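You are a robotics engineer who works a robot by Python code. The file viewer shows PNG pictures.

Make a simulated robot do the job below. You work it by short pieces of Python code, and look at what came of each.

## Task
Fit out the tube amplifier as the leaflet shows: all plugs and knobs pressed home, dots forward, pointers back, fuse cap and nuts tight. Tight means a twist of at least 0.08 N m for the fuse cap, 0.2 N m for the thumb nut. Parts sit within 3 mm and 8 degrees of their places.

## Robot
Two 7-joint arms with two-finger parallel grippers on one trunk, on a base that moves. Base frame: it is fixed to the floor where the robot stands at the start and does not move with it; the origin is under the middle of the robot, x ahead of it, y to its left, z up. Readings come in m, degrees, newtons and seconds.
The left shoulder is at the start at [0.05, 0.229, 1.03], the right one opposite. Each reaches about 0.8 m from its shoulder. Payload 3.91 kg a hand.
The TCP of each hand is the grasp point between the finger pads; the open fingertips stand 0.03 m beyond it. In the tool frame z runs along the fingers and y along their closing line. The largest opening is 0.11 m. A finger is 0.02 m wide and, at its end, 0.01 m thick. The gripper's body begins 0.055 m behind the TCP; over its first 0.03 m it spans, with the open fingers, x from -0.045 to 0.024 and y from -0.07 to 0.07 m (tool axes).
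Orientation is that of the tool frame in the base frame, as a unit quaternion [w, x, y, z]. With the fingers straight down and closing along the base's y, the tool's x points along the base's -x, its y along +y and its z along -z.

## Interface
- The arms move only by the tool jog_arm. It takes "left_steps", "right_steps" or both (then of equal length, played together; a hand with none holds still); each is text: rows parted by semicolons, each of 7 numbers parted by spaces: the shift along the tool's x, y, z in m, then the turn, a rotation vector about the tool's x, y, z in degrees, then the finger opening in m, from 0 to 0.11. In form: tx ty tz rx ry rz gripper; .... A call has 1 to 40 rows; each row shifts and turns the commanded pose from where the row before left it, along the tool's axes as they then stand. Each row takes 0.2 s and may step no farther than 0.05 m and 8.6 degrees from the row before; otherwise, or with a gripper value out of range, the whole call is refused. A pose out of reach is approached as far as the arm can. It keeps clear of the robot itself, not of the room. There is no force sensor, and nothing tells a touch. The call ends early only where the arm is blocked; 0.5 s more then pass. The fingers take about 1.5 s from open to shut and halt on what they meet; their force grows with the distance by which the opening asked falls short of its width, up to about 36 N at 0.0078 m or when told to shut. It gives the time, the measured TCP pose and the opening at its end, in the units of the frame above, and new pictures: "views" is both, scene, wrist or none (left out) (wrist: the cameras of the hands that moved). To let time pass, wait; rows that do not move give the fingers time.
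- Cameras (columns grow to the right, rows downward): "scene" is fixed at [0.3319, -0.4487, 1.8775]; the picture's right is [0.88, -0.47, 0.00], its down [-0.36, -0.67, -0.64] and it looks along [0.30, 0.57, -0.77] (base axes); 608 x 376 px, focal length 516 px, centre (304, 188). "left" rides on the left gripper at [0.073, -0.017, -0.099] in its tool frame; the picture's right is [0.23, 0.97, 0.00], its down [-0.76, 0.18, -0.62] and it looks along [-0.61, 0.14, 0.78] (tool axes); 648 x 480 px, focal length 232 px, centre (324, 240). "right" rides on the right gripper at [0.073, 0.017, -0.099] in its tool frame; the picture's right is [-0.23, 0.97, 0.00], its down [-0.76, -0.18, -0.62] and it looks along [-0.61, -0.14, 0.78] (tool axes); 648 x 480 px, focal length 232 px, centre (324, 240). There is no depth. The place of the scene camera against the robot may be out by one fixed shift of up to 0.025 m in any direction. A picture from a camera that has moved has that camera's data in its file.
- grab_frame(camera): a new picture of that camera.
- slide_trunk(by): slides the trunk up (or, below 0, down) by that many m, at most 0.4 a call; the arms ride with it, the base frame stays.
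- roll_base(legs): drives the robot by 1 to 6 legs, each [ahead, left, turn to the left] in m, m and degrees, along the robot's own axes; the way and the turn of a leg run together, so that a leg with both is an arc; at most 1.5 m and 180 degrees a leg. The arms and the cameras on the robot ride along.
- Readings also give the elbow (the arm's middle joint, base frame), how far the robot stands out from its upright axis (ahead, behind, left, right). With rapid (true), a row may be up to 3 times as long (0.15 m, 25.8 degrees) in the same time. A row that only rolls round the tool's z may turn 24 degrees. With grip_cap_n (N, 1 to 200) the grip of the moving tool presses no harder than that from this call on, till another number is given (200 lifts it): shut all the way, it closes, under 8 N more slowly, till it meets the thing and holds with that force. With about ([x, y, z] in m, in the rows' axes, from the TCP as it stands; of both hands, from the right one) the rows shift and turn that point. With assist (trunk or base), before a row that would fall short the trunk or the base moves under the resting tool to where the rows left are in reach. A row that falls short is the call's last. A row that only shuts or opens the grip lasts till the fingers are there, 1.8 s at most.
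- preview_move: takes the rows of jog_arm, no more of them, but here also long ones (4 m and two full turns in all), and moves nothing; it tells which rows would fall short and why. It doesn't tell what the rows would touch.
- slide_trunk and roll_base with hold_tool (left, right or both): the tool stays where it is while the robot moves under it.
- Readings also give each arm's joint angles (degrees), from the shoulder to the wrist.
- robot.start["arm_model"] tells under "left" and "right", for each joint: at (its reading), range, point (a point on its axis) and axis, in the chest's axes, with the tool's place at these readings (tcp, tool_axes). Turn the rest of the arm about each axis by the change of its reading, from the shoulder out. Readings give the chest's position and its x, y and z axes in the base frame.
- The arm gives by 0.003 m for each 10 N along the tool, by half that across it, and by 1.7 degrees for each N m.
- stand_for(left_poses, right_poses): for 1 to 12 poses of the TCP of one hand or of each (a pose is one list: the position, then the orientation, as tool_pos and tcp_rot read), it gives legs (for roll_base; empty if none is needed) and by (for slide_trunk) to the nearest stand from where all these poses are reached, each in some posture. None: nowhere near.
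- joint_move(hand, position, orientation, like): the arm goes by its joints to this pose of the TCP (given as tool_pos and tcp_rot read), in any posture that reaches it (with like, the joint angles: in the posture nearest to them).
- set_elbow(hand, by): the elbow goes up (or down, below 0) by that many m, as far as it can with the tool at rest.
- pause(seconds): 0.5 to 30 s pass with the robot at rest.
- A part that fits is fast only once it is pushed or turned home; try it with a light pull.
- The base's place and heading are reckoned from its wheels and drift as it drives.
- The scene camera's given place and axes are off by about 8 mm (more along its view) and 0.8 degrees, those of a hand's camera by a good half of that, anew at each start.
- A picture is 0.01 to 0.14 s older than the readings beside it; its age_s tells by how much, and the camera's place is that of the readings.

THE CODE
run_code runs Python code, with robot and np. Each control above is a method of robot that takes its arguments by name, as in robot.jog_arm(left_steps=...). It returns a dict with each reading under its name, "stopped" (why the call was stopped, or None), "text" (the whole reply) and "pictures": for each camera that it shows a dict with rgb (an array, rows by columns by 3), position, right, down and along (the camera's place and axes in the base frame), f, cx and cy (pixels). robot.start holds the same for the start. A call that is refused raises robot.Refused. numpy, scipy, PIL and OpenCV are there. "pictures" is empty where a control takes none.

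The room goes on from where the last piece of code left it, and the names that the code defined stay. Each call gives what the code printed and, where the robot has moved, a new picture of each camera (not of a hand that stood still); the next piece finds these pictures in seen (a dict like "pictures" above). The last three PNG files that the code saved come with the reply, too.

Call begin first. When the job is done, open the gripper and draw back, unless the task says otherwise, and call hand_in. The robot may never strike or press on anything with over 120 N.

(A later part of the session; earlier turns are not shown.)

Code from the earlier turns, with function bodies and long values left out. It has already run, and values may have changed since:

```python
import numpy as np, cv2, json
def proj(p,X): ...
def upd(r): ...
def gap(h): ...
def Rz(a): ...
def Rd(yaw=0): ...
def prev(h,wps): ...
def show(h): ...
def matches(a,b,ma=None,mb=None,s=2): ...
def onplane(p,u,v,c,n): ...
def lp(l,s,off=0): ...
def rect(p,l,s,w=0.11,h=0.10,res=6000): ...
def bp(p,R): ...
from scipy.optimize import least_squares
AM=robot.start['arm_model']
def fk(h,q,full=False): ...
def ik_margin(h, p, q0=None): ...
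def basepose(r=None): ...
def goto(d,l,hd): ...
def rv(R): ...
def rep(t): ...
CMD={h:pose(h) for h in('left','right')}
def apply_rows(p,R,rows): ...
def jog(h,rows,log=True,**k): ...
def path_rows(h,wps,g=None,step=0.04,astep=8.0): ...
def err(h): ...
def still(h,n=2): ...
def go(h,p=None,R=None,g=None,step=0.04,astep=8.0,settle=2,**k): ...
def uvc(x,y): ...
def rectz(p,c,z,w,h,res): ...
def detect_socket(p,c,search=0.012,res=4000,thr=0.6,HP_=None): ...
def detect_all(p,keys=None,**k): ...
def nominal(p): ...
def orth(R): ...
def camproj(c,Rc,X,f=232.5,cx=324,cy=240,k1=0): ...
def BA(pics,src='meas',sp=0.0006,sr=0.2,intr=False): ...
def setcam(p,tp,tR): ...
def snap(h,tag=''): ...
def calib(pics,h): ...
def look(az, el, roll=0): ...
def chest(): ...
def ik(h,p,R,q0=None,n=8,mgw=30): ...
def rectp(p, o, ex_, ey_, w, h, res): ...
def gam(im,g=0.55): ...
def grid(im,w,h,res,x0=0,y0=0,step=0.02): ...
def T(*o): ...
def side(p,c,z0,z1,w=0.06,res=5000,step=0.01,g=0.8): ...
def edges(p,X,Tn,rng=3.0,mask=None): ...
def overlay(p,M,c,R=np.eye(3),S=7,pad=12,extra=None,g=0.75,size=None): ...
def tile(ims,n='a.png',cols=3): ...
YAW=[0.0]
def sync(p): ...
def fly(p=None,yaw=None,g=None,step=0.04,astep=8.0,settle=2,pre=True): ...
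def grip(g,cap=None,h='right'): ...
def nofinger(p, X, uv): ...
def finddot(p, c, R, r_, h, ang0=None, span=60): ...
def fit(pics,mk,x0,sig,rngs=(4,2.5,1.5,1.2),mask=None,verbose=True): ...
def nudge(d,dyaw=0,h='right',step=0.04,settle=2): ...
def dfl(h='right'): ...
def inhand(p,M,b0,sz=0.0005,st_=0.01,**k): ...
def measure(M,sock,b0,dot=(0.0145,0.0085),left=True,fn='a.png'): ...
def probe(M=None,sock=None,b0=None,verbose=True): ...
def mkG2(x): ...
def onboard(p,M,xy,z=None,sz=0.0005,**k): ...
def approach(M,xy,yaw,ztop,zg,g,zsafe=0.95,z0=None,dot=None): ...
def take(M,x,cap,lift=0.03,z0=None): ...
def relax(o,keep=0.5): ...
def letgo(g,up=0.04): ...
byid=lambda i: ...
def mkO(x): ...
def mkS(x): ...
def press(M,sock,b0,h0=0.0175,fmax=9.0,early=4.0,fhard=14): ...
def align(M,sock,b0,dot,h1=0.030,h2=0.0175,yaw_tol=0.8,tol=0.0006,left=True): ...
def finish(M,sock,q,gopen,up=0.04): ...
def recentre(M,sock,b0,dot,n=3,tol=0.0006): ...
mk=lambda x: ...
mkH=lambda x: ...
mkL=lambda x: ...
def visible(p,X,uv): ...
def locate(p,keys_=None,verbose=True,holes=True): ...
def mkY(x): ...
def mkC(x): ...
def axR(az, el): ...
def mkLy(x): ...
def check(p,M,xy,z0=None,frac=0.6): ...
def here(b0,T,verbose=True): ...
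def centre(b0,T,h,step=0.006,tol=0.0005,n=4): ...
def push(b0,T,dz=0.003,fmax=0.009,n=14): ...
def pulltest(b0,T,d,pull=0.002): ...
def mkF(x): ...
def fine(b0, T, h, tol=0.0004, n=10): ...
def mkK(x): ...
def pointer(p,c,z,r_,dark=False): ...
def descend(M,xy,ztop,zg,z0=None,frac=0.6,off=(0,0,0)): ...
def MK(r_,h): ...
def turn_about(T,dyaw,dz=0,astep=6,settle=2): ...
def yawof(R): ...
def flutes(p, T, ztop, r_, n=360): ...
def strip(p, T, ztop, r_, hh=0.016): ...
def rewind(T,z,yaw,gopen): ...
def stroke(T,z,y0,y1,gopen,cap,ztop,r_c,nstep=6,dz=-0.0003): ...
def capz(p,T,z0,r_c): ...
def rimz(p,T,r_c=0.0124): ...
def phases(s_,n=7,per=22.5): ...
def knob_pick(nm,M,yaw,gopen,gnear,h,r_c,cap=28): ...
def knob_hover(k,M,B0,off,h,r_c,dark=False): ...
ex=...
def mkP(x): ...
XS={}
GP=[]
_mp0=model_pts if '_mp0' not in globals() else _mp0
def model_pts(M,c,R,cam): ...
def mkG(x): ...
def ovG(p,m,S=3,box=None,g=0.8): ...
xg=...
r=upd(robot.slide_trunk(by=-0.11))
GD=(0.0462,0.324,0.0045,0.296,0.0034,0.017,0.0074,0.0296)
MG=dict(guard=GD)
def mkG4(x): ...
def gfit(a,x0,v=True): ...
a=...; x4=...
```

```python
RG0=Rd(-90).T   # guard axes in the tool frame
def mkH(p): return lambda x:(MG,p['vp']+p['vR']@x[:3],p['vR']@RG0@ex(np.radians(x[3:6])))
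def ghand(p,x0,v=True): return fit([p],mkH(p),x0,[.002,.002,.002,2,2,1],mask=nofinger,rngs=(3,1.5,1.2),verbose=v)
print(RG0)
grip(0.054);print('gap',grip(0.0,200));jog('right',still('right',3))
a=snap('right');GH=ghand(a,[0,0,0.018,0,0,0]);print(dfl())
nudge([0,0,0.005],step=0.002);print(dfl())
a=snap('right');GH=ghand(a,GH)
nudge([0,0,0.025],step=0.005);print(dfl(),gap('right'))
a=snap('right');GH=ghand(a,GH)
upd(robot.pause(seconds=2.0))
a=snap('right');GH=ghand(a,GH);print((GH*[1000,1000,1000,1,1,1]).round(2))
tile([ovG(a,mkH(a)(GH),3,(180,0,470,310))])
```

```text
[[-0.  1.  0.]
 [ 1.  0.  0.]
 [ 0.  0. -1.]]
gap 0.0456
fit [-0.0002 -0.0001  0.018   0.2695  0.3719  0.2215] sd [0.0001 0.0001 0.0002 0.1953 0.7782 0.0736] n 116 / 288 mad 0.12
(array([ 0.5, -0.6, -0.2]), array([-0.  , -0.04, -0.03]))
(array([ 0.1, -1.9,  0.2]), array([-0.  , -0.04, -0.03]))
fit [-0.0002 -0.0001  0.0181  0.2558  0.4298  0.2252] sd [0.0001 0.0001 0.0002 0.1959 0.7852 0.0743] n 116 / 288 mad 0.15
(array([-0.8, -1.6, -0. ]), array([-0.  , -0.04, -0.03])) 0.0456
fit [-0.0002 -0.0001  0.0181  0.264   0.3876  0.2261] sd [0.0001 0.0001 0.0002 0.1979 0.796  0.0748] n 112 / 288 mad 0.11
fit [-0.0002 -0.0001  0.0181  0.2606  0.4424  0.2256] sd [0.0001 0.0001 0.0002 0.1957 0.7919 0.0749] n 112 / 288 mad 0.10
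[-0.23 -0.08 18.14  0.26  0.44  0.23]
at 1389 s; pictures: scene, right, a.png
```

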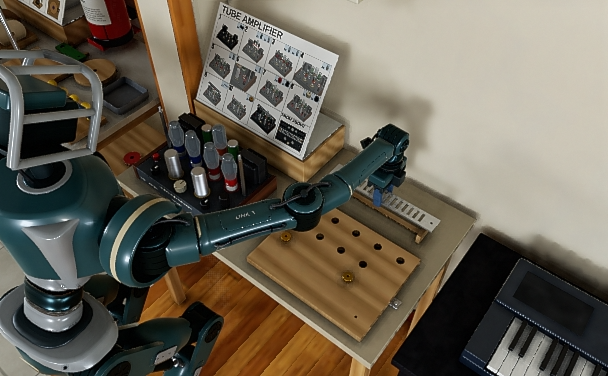

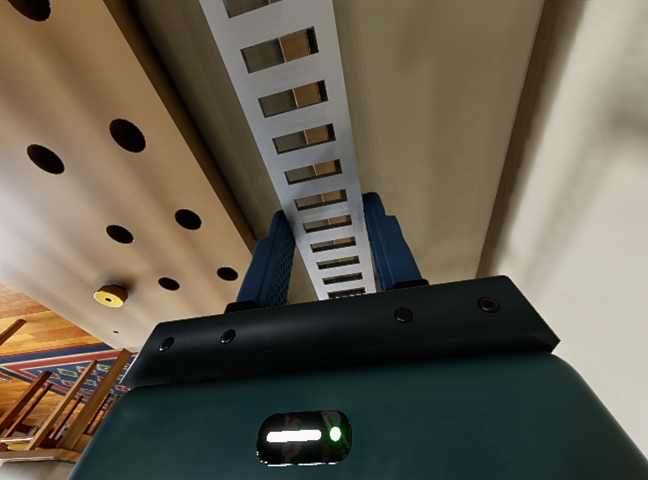

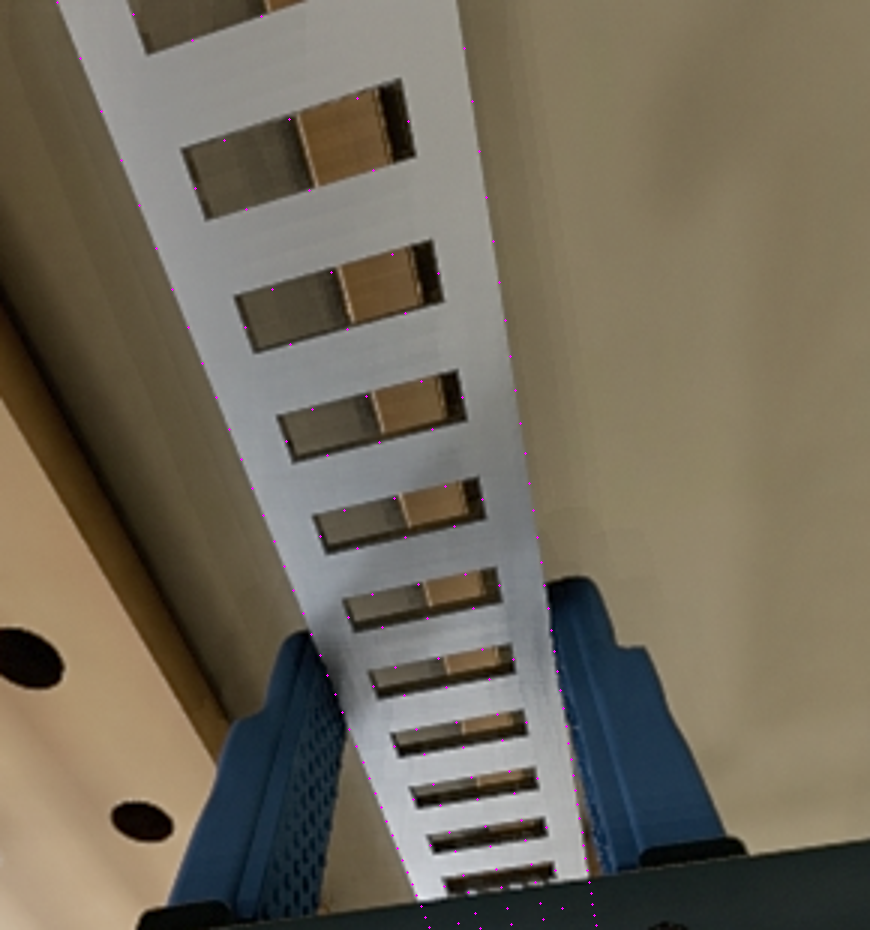

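```python
fly([0.9618,-0.143,0.87],step=0.012);fly([0.80,-0.143,0.91],step=0.015)
r=upd(robot.slide_trunk(by=0.11));print(r['stopped'],r['chest position'])
for h in('left','right'):
    a=snap(h);print(h,a['vp'],CMD[h][0]);sync(a)
GH=ghand(a,GH)
fly([0.7363,-0.10,1.03],-90.3,step=0.015);fly([0.7363,0.3024,1.03],step=0.015);show('right')
a=snap('right');sync(a);GH=ghand(a,GH);print((GH*[1000,1000,1000,1,1,1]).round(2))
print(prev('left',[(np.array([0.62,0.58,1.0]),look(-70,-8,0)),(np.array([0.69,0.53,0.99]),look(-65,-5,0))]))
print(ik('left',[0.69,0.53,0.99],look(-65,-5,0),n=1))
```

```text
None [0.1831, 0.3804, 1.142]
left [0.5506 0.6197 1.0273] [0.5507 0.6207 0.9192]
right [ 0.7994 -0.1452  1.0195] [ 0.8   -0.143  0.91 ]
fit [-0.0002 -0.0001  0.018   0.171   0.5839  0.2079] sd [0.0001 0.0001 0.0002 0.1992 0.828  0.0775] n 112 / 288 mad 0.14
right [0.7356 0.303  1.0307] z [ 0.005   0.0033 -1.    ] x [0.0038 1.     0.0033] gap 0.0456 J [94.5, 20.8, -81.1, 99.7, -84.3, 99.4, -2.3]
fit [-0.0002 -0.0001  0.018   0.377   0.2793  0.2167] sd [0.0001 0.0001 0.0002 0.2108 0.8372 0.0778] n 112 / 288 mad 0.18
[-0.2  -0.06 18.04  0.38  0.28  0.22]
every row is in reach
[(np.float64(0.0), 29, array([  90.,   80., -117.,  115.,   12.,   39.,   56.]), array([0.37, 0.82, 1.13]))]
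at 1402 s; pictures: scene, right, left
```

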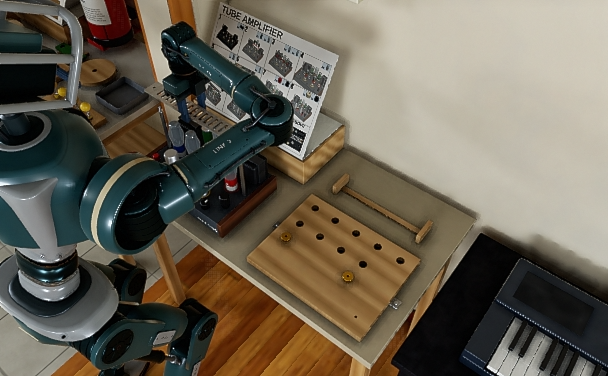

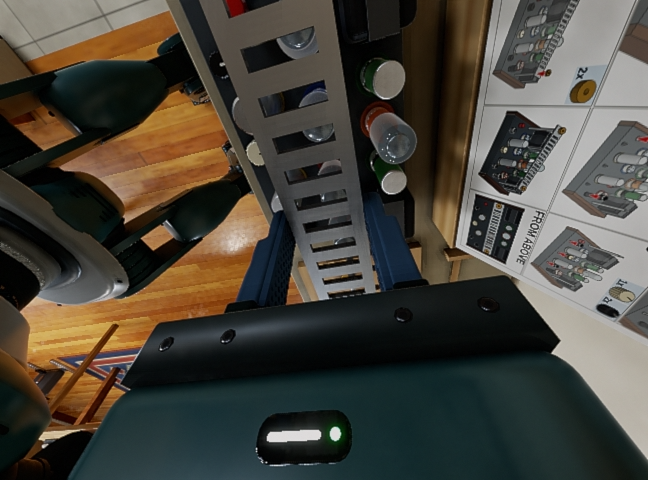

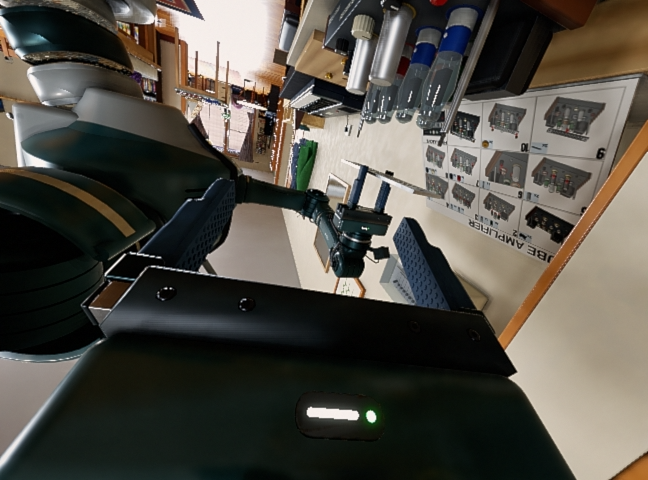

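```python
fly([0.7363,0.3024,0.981],step=0.008)
grip(0.005,h='left')
go('left',[0.62,0.58,1.0],look(-70,-8,0),step=0.02);go('left',[0.69,0.53,0.99],look(-65,-5,0),step=0.012)
l_=snap('left');a=snap('right');GH=ghand(a,GH);m=mkH(a)(GH)
print(l_['position'],m[1])
def ovP(im,p,box,S):
    for k in 'LR':
        X,_,_=model_pts(*mkP(XS[k]),p['position'])
        for u in proj(p,X):
            if np.isfinite(u).all() and abs(u).max()<2000: cv2.circle(im,tuple(((u-box[:2])*S).round().astype(int).tolist()),1,(0,255,0),-1)
    return im
box=(150,40,450,220)
tile([ovP(ovG(l_,m,5,box),l_,box,5)])
```

```text
fit [-0.0002 -0.0001  0.0181  0.3866  0.4148  0.1931] sd [0.0001 0.0001 0.0002 0.2026 0.818  0.0768] n 113 / 288 mad 0.17
[0.6279 0.6227 0.9193] [0.7355 0.3009 0.9622]
at 1411 s; pictures: scene, right, left, a.png
```

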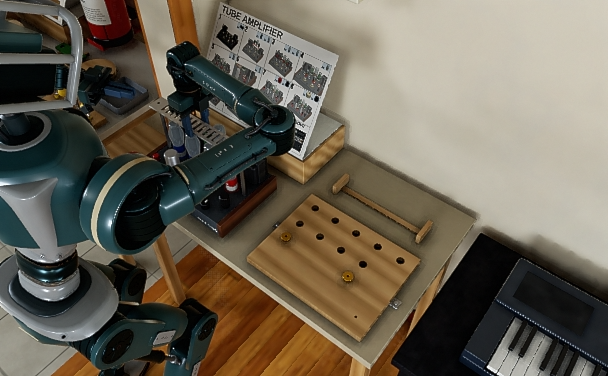

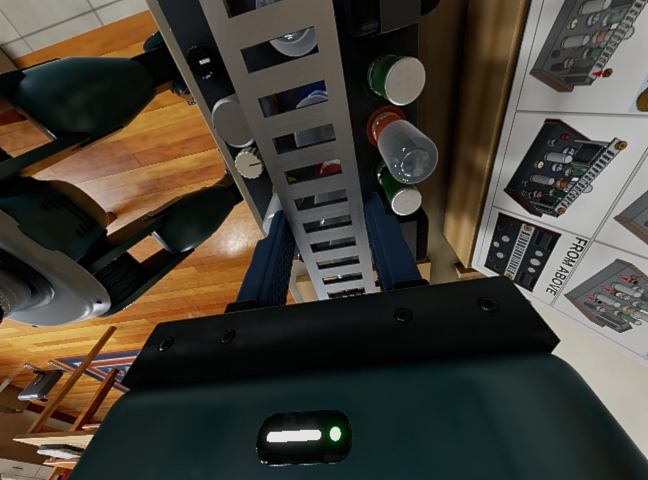

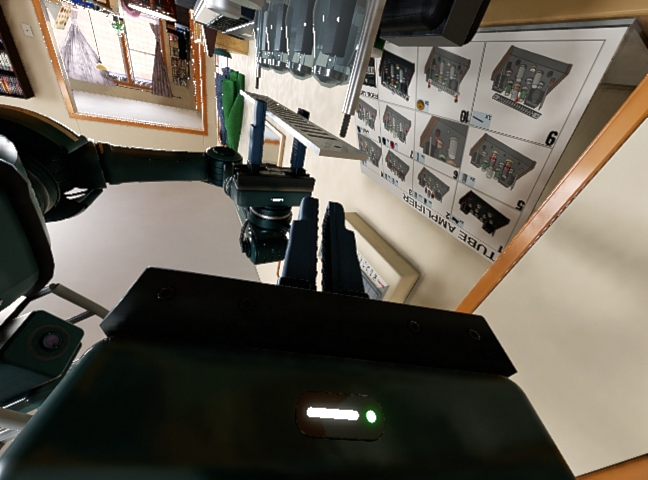

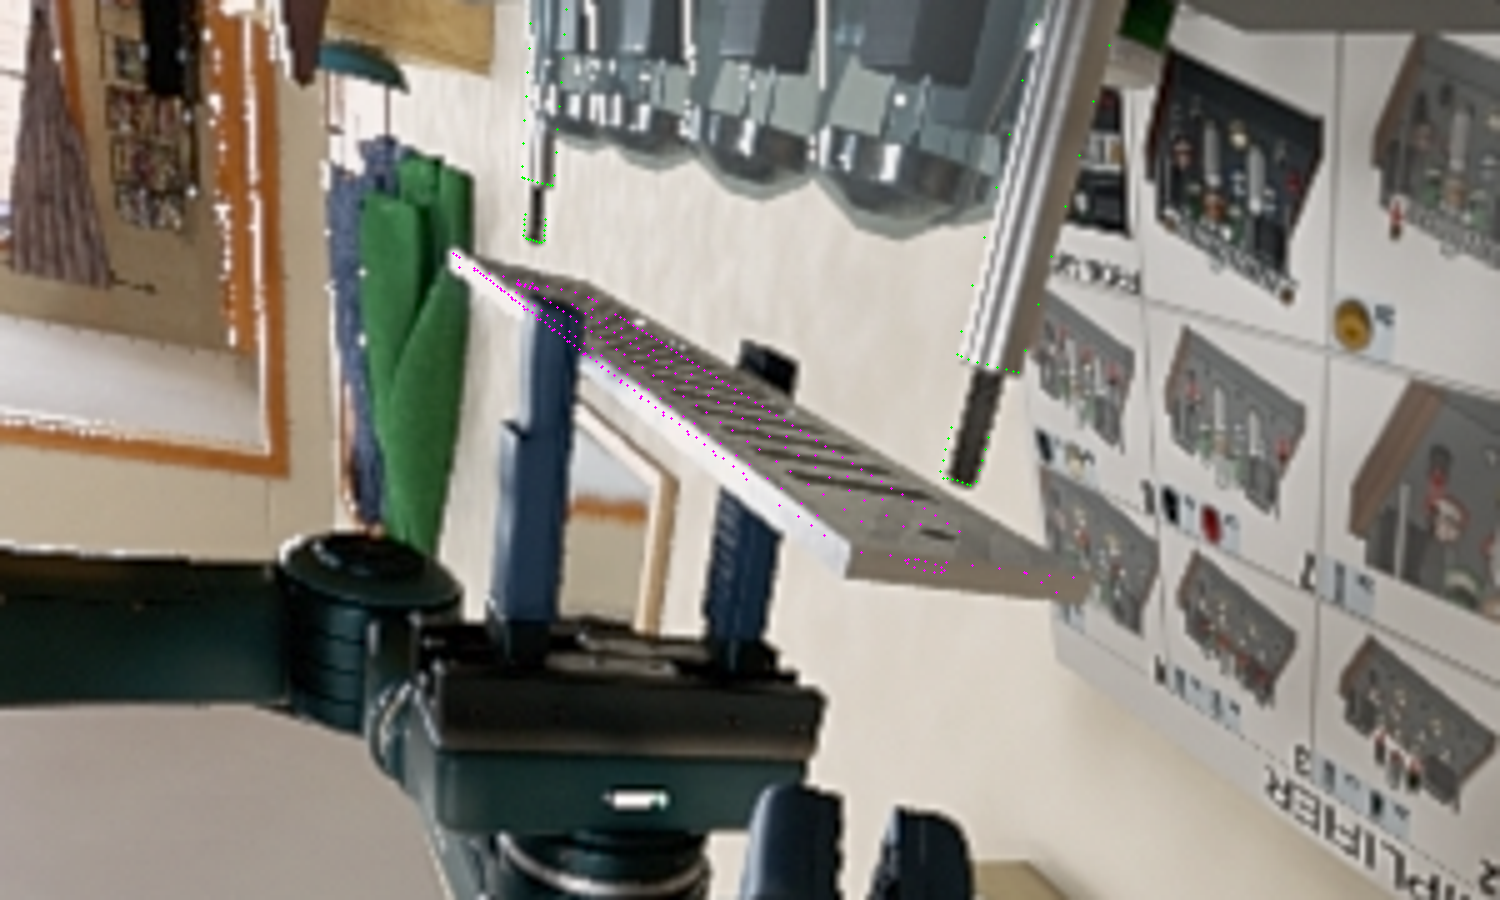

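```python
def under_pts(c,R,cam):
    W,L,t,hs,hr,sp,sw,sl=GD;C=R.T@(cam-c);P=[];Tn=[];ID=[]
    for s in(1,-1):
        zs=[-t]+([0] if s*CS[0]>W/2 else [])
        for z in zs:
            for y in np.r_[np.linspace(-0.155,-0.05,8),np.linspace(0.04,0.158,24)]: P.append([s*W/2,y,z]);Tn.append([0,1,0]);ID.append(0)
        zs=[-t]+([0] if s*CS[1]>L/2 else [])
        for z in zs:
            for x in np.linspace(-0.02,0.02,14 if s>0 else 5): P.append([x,s*L/2,z]);Tn.append([1,0,0]);ID.append(1)
        for x in(W/2,-W/2):
            if s>0:
                for z in(-0.001,-0.0022,-0.0034): P.append([x,s*L/2,z]);Tn.append([0,0,1]);ID.append(2)
    for z in(-0.0015,-0.003): P.append([-W/2,-L/2,z]);Tn.append([0,0,1]);ID.append(2)
    return c+np.array(P)@R.T,np.array(Tn,float)@R.T,np.array(ID)
def post_pts(cam):
    X=[];T=[]
    for k in 'LR':
        c=np.array([XS[k][0],XS[k][1],0.9313])
        M=dict(sil=[(-0.06 if k=='L' else -0.012,0.005,-0.002,0.005,14 if k=='L' else 3),(0.002,0.0029,0.0155,0.0029,8 if k=='L' else 5)],circ=[(0.0172,0.0026,40,4),(0,0.005,0,1)][:1])
        a,b,_=_mp0(M,c,np.eye(3),cam);X.append(a);T.append(b)
    return np.vstack(X),np.vstack(T)
SL=np.array([XS['L'][0],XS['L'][1],0.9485]);SR=np.array([XS['R'][0],XS['R'][1],0.9485])
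def holes(c,R): return c+R@[0,0.148,-GD[2]],c+R@[0,-0.148,-GD[2]]
def joint(l_,a,verbose=True):
    global CS,GH
    GH=ghand(a,GH,False);_,c0,R0=mkH(a)(GH)
    pc=l_['position'].copy();Rc=np.stack([l_['right'],l_['down'],l_['along']],1);CS=R0.T@(pc-c0)
    sig=np.r_[[.0005]*3,np.radians([0.3,0.8,0.12]),[.0012]*3,np.radians([0.3]*3)]
    def st_(x): return c0+x[:3],ex(x[3:6])@R0,pc+x[6:9],ex(x[9:12])@Rc
    def pts(x):
        c,R,p,Q=st_(x);X1,T1,_=under_pts(c,R,p);X2,T2=post_pts(p);return np.vstack([X1,X2]),np.vstack([T1,T2])
    def cam(x):
        c,R,p,Q=st_(x);q=dict(l_);q.update(position=p,right=Q[:,0],down=Q[:,1],along=Q[:,2]);return q
    x=np.zeros(12)
    for rng in(2.0,1.5,1.2,1.0):
        X,Tn=pts(x);uv,n,w=edges(cam(x),X,Tn,rng);cs=max(0.3,rng/4)
        def f(y):
            X,_=pts(y*sig);e=np.nan_to_num(((proj(cam(y*sig),X)-uv)*n).sum(1));f.e=e
            return np.r_[np.sign(e)*cs*np.sqrt(np.log1p((e/cs)**2))*w/0.5,y]
        s=least_squares(f,x/sig+1e-6);x=s.x*sig
    c,R,p,Q=st_(x);hl,hr=holes(c,R);h0=holes(c0,R0)
    Cv=np.linalg.inv(s.jac.T@s.jac)*np.outer(sig,sig)
    J=np.array([np.r_[tuple(holes(*st_(x+1e-6*v)[:2]))]-np.r_[hl,hr] for v in np.eye(12)]).T/1e-6
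    if verbose:
        print('right only  L',((h0[0]-SL)*1000).round(2),'R',((h0[1]-SR)*1000).round(2),'GH',(GH*[1000,1000,1000,1,1,1]).round(2))
        print('joint       L',((hl-SL)*1000).round(2),'R',((hr-SR)*1000).round(2),'sd',(np.sqrt(np.diag(J@Cv@J.T))*1000).round(2),'mad %.2f'%np.median(abs(f.e[w>0.3])))
    joint.cam=cam(x);joint.X=pts(x)[0];joint.pose=(c,R)
    return hl-SL,hr-SR
def jview(w=0.07,res=10000):
    q=joint.cam;ims=[]
    for S in(SL,SR):
        z0,z1=0.922,0.972;im=side(q,S,z0,z1,w,res,step=0,g=0.9)
        c=np.array([S[0],S[1],(z0+z1)/2]);v=c-q['position'];v[2]=0;v/=np.linalg.norm(v);e=np.array([v[1],-v[0],0])
        cc,R=joint.pose;hh=holes(cc,R)[0 if S is SL else 1]
        ring=np.array([hh+R@[0.0035*np.cos(t),0.0035*np.sin(t),0] for t in np.linspace(0,6.28,16)])
        for X,col in((joint.X,(255,0,255)),(ring,(0,255,0))):
            D=X-q['position'];t=((c-q['position'])@v)/(D@v);Y=q['position']+D*t[:,None]
            for y in Y:
                if np.isfinite(y).all(): cv2.circle(im,(int(round(((y-c)@e+w/2)*res)),int(round((z1-y[2])*res))),1,col,-1)
        ims.append(im)
    return ims
go('left',[0.705,0.53,0.965],look(-76,-2,0),step=0.008,astep=4)
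l_=snap('left');a=snap('right');eL,eR=joint(l_,a);tile(jview())
```

```text
right only  L [-0.94 -1.61  9.68] R [-0.74 -1.57  8.7 ] GH [-0.21 -0.05 18.06  0.38  0.5   0.19]
joint       L [-0.53 -1.62  9.07] R [-0.6  -1.58  9.03] sd [0.26 0.44 0.32 0.41 0.44 0.55] mad 0.23
at 1412 s; pictures: scene, left, a.png
```

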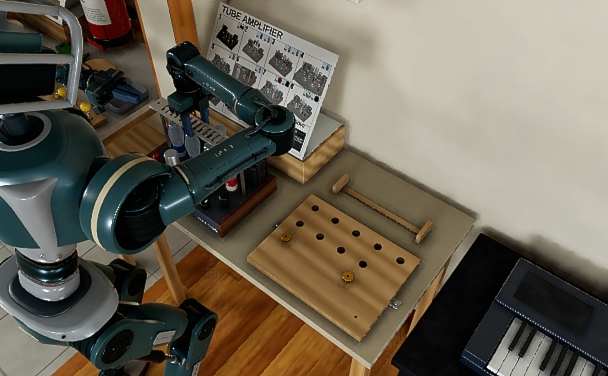

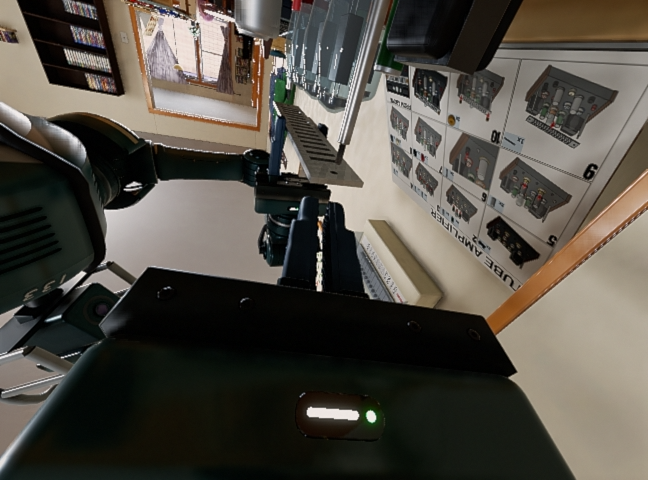

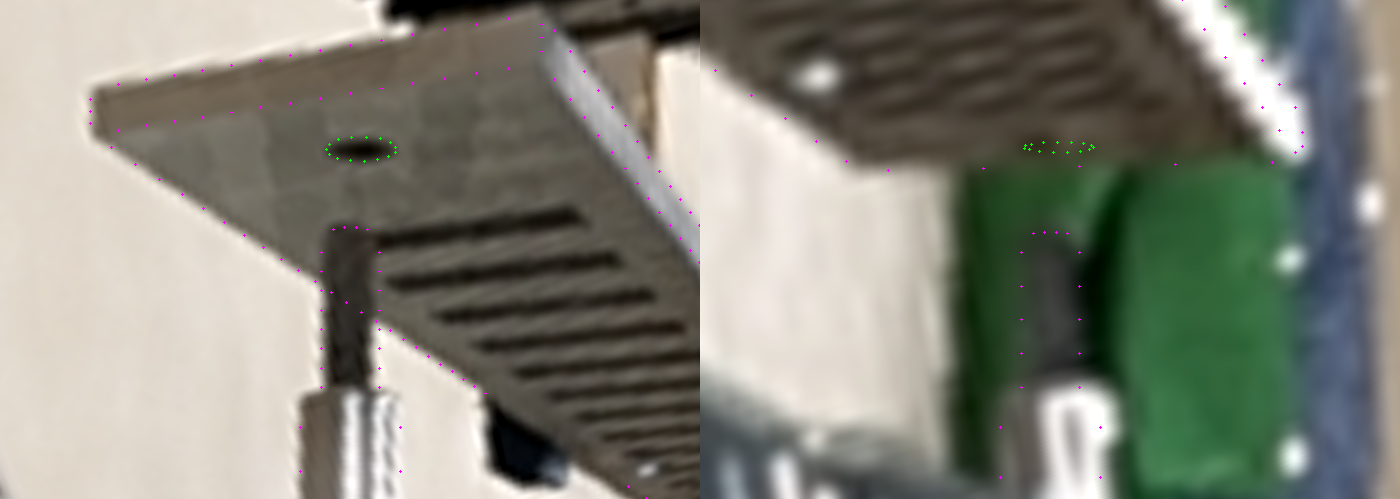

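```python
def post_pts(cam):
    X=[];T=[]
    for k in 'LR':
        c=np.array([XS[k][0],XS[k][1],0.9313])
        M=dict(sil=[(-0.06 if k=='L' else -0.012,0.005,-0.002,0.005,14 if k=='L' else 3),(0.002,0.0024,0.0155,0.0024,8 if k=='L' else 5)],circ=[(0.0172,0.0024,40,4),(0,0.005,50,4)])
        a,b,_=_mp0(M,c,np.eye(3),cam);X.append(a);T.append(b)
    return np.vstack(X),np.vstack(T)
def gmeas(v=True):
    global l_,a
    l_=snap('left');a=snap('right');return joint(l_,a,v)
def gmove(eL,eR,h,k=0.7):
    e=(eL+eR)/2;dy=np.degrees((eL[0]-eR[0])/0.296)   # left end too deep -> turn ccw
    nudge([-k*e[0],-k*e[1],(h-e[2])],dyaw=k*dy,step=0.003)
sync(a);YAW[0]=yawof(a['vR'])
gmove(eL,eR,0.0025,1.0)
for it in range(6):
    eL,eR=gmeas()
    if max(np.linalg.norm(eL[:2]),np.linalg.norm(eR[:2]))<0.0005: break
    gmove(eL,eR,0.0025,0.5)
tile(jview())
```

```text
right only  L [0.68 0.54 4.02] R [1.03 0.58 2.93] GH [-0.22 -0.06 18.03  0.37  0.38  0.2 ]
joint       L [1.08 0.4  2.92] R [1.25 0.44 2.57] sd [0.24 0.45 0.32 0.43 0.45 0.52] mad 0.28
right only  L [-0.19  0.66  2.24] R [-0.09  0.7   1.57] GH [-0.19 -0.06 18.    0.33  0.32  0.2 ]
joint       L [-0.    0.43  1.6 ] R [0.39 0.47 0.81] sd [0.24 0.45 0.26 0.38 0.45 0.44] mad 0.23
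right only  L [-0.45  0.73  4.52] R [-0.21  0.77  3.47] GH [-0.23 -0.07 18.05  0.39  0.32  0.19]
joint       L [-0.29  0.48  3.33] R [-0.19  0.52  2.93] sd [0.24 0.44 0.25 0.39 0.44 0.54] mad 0.23
right only  L [-0.81 -0.06  3.66] R [-0.32 -0.02  2.89] GH [-0.22 -0.05 18.02  0.36  0.36  0.2 ]
joint       L [ 0.25 -0.01  3.07] R [0.42 0.03 2.33] sd [0.24 0.44 0.28 0.4  0.44 0.5 ] mad 0.26
at 1415 s; pictures: scene, right, a.png
```

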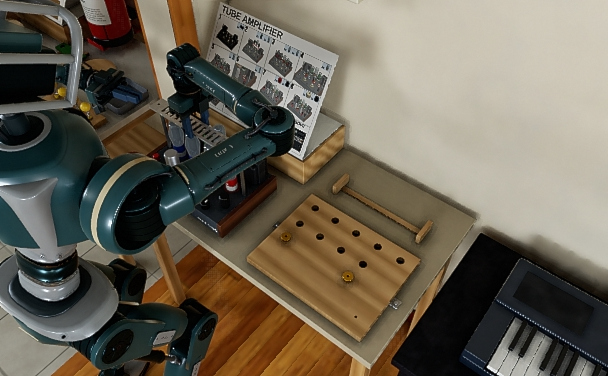

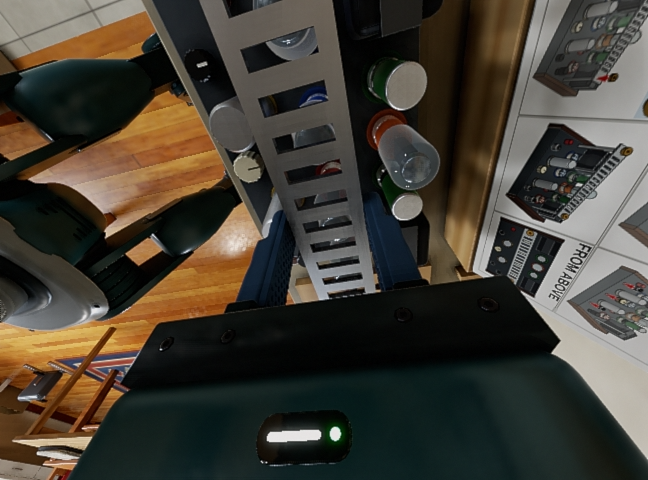

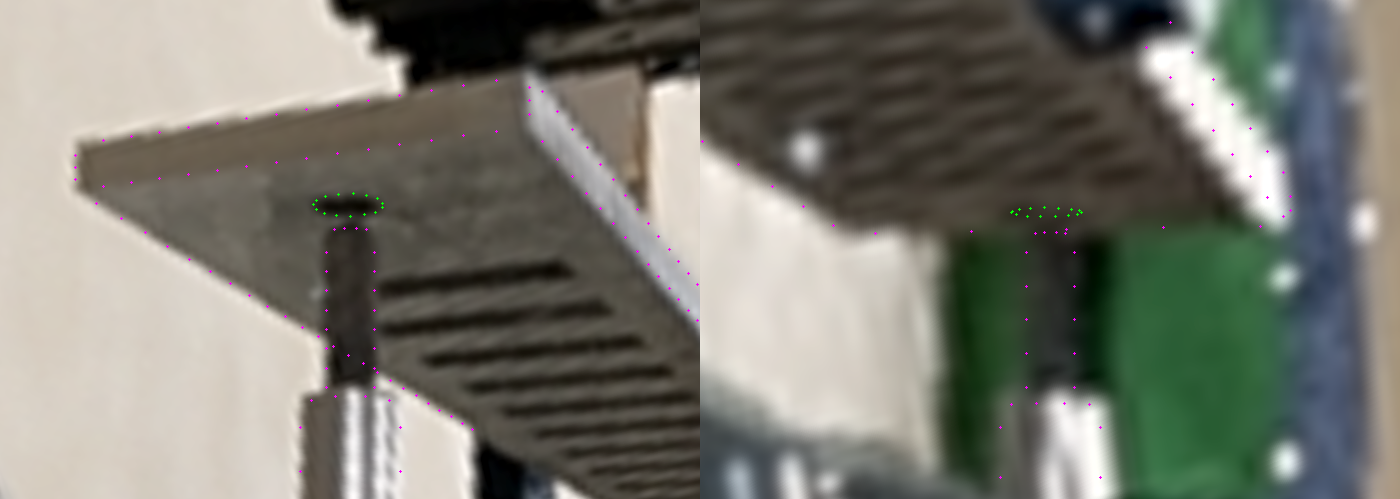

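```python
GH0=GH.copy()
nudge([-0.0002,0,0])
for it in range(4):
    nudge([0,0,-0.0018],step=0.002);eL,eR=gmeas();gv=a['vp']-CMD['right'][0];print('   give',(gv*1000).round(1))
    if gv[2]>0.002 or abs(GH[3]-GH0[3])>0.5: break
tile(jview())
```

```text
right only  L [-0.76  0.26  1.75] R [-0.39  0.31  0.87] GH [-0.19 -0.07 17.99  0.4   0.23  0.19]
joint       L [-0.09  0.27  0.85] R [0.11 0.31 0.52] sd [0.24 0.45 0.32 0.39 0.45 0.44] mad 0.27
   give [ 0.4  0.9 -0. ]
right only  L [-0.55  0.27  0.37] R [-0.36  0.31 -0.37] GH [-0.21 -0.07 18.03  0.39  0.29  0.19]
joint       L [ 0.02  0.29 -0.15] R [ 0.15  0.33 -0.06] sd [0.24 0.45 0.26 0.38 0.45 0.46] mad 0.23
   give [0.6 1.  0.5]
right only  L [-1.11 -0.43 -1.57] R [-0.67 -0.38 -2.61] GH [-0.21 -0.07 18.02  0.42  0.3   0.18]
joint       L [-0.05 -0.18 -1.87] R [ 0.06 -0.13 -2.55] sd [0.24 0.45 0.49 0.4  0.45 0.57] mad 0.30
   give [0.1 0.3 0.2]
right only  L [-0.73  1.42 -2.62] R [-0.15  1.46 -3.17] GH [ 0.22 -0.01 17.6   0.26 -0.14  0.22]
joint       L [-0.38  1.43 -2.82] R [ 0.08  1.47 -2.8 ] sd [0.24 0.45 0.29 0.41 0.45 0.54] mad 0.23
   give [0.5 1.7 0.8]
at 1419 s; pictures: scene, right, a.png
```

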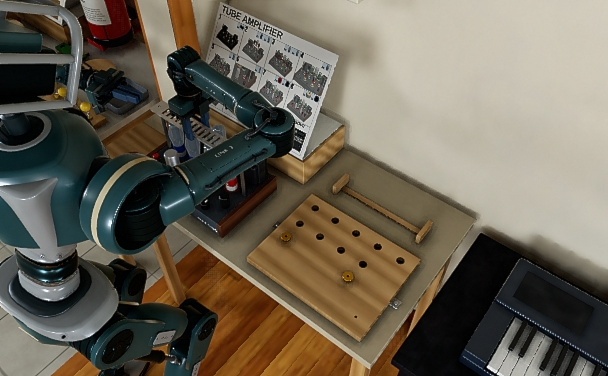

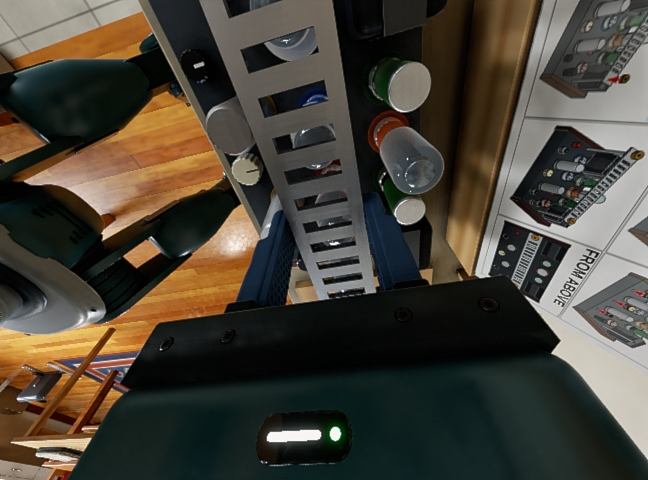

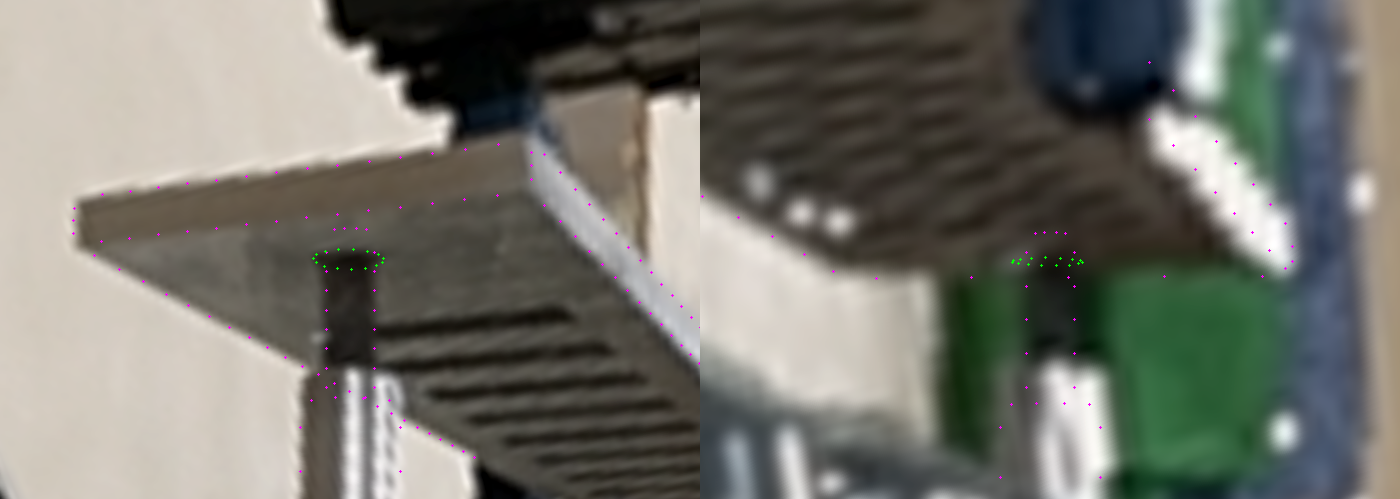

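```python
ims=[]
for it in range(7):
    nudge([0,0,-0.0025],step=0.002);a=snap('right');GH=ghand(a,GH0,False);m=mkH(a)(GH);gv=a['vp']-CMD['right'][0]
    print('bottom z',[(h[2]*1000).round(1) for h in holes(*m[1:])],'GH',(GH*[1000,1000,1000,1,1,1]).round(2),'give',(gv*1000).round(1))
    if gv[2]>0.0018 or abs(GH[3]-GH0[3])>0.7: break
l_=snap('left')
tile([side(l_,S,0.915,0.965,0.07,10000,step=0,g=0.9) for S in(SL,SR)])
```

```text
bottom z [np.float64(942.8), np.float64(941.8)] GH [-0.2  -0.06 18.    0.38  0.32  0.19] give [2.  1.6 0.4]
bottom z [np.float64(940.1), np.float64(939.6)] GH [-0.14 -0.07 17.95  0.33  0.17  0.19] give [ 0.8 -0.1  0.4]
bottom z [np.float64(938.4), np.float64(938.0)] GH [ 0.16 -0.03 17.63  0.25 -0.16  0.22] give [0.8 0.9 0.9]
bottom z [np.float64(935.8), np.float64(934.9)] GH [-0.22 -0.06 18.05  0.35  0.41  0.18] give [1.  0.6 1. ]
bottom z [np.float64(933.7), np.float64(933.1)] GH [-0.2  -0.05 18.03  0.35  0.48  0.19] give [1.4 0.9 1.5]
bottom z [np.float64(933.8), np.float64(933.1)] GH [-0.21 -0.07 18.01  0.38  0.37  0.18] give [1.4 0.6 4. ]
at 1424 s; pictures: scene, right, a.png
```

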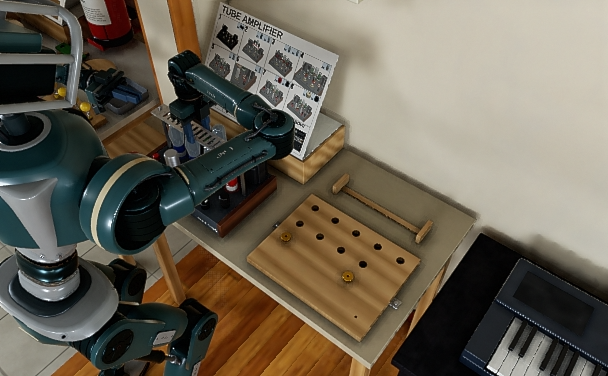

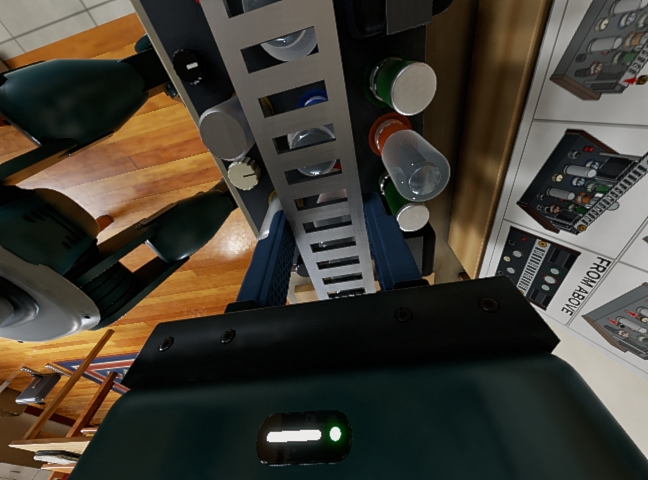

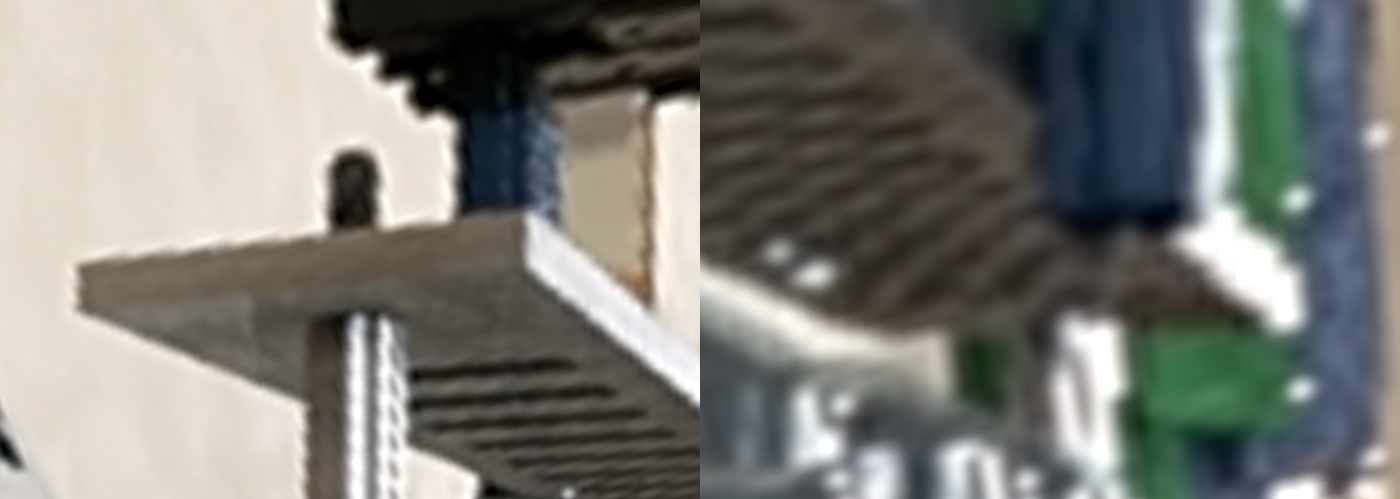

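```python
nudge([0,0,0.003],step=0.002)
grip(0.056);a=snap('right');sync(a)
nudge([0,0,0.05],step=0.008);a=snap('right');sync(a)
XG=gfit(a,[0.7363,0.3024,0.9375,-0.08]);print(XG*1000)
fly([0.7363,0.3024,1.03],step=0.015)
l_=snap('left')
tile([ovG(a,mkG4(XG),2,(160,0,500,310)),side(l_,SL,0.915,0.965,0.07,10000,step=0.005,g=0.9)])
```

```text
fit [ 0.7369  0.3025  0.9376 -0.0012] sd [0.0001 0.0001 0.0002 0.0465] n 198 / 288 mad 0.09
[736.9144 302.4786 937.6167  -1.1977]
at 1429 s; pictures: scene, right, a.png
```

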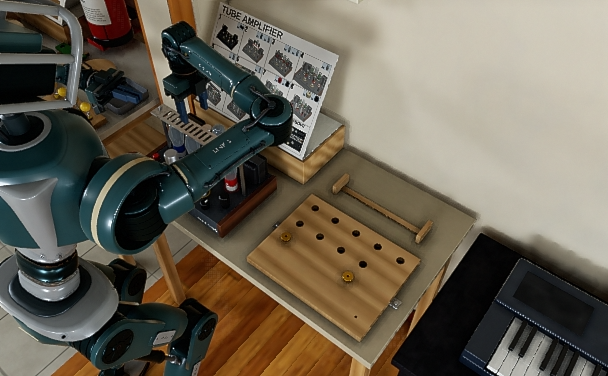

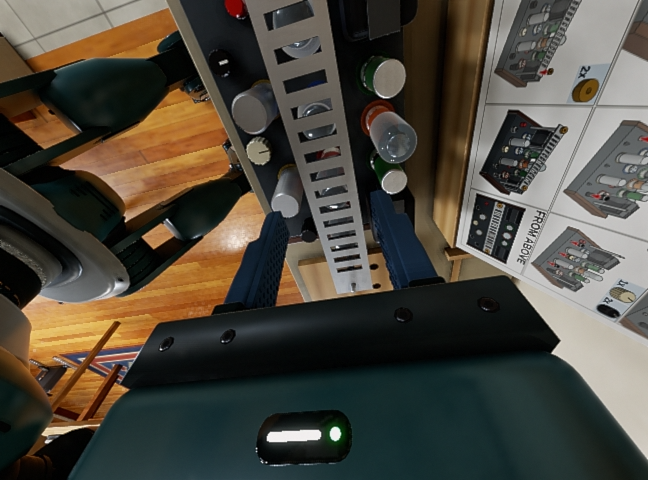

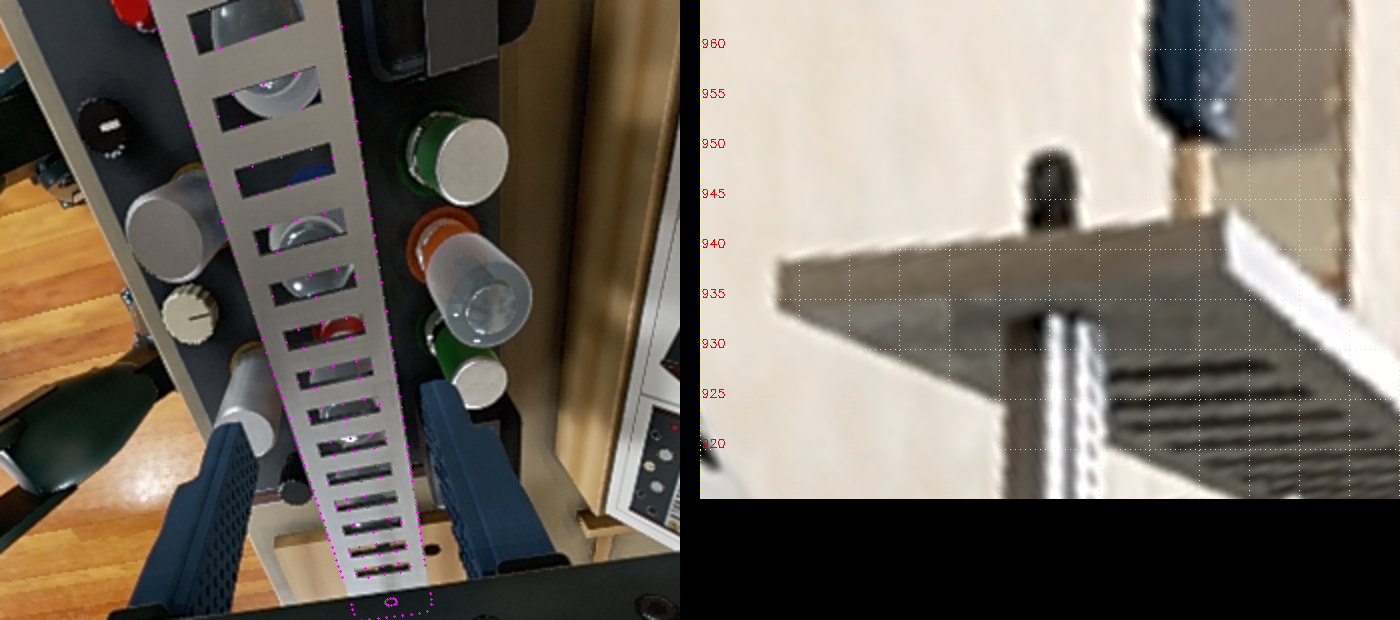

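```python
go('left',[0.66,0.60,0.975],look(-70,-4,0),step=0.015)
PO2={'L':[], 'R':[]}
for k in 'LR':
    c=XS[k]
    for yaw in ((90-180,0,50) if k=='L' else (50,-30,-90,-180)):
        fly([c[0],c[1],1.02],yaw,g=0.06,step=0.025)
        fly([c[0],c[1],0.992],step=0.008)
        a=snap('right');sync(a);PO2[k].append(a);print(k,yaw,a['vp'])
        fly([c[0],c[1],1.02],step=0.02)
ims=[]
for k in 'LR':
    for a in PO2[k]: ims.append(gam(rectz(a,XS[k],0.9376,0.07,0.07,5500),0.9))
tile(ims,cols=4)
```

```text
L -90 [0.7364 0.4509 0.9922]
L 0 [0.7379 0.4515 0.992 ]
L 50 [0.7362 0.4497 0.9918]
R 50 [0.7345 0.1553 0.992 ]
R -30 [0.7368 0.1545 0.9917]
R -90 [0.7363 0.1543 0.9921]
R -180 [0.736  0.1547 0.9914]
at 1464 s; pictures: scene, right, left, a.png
```

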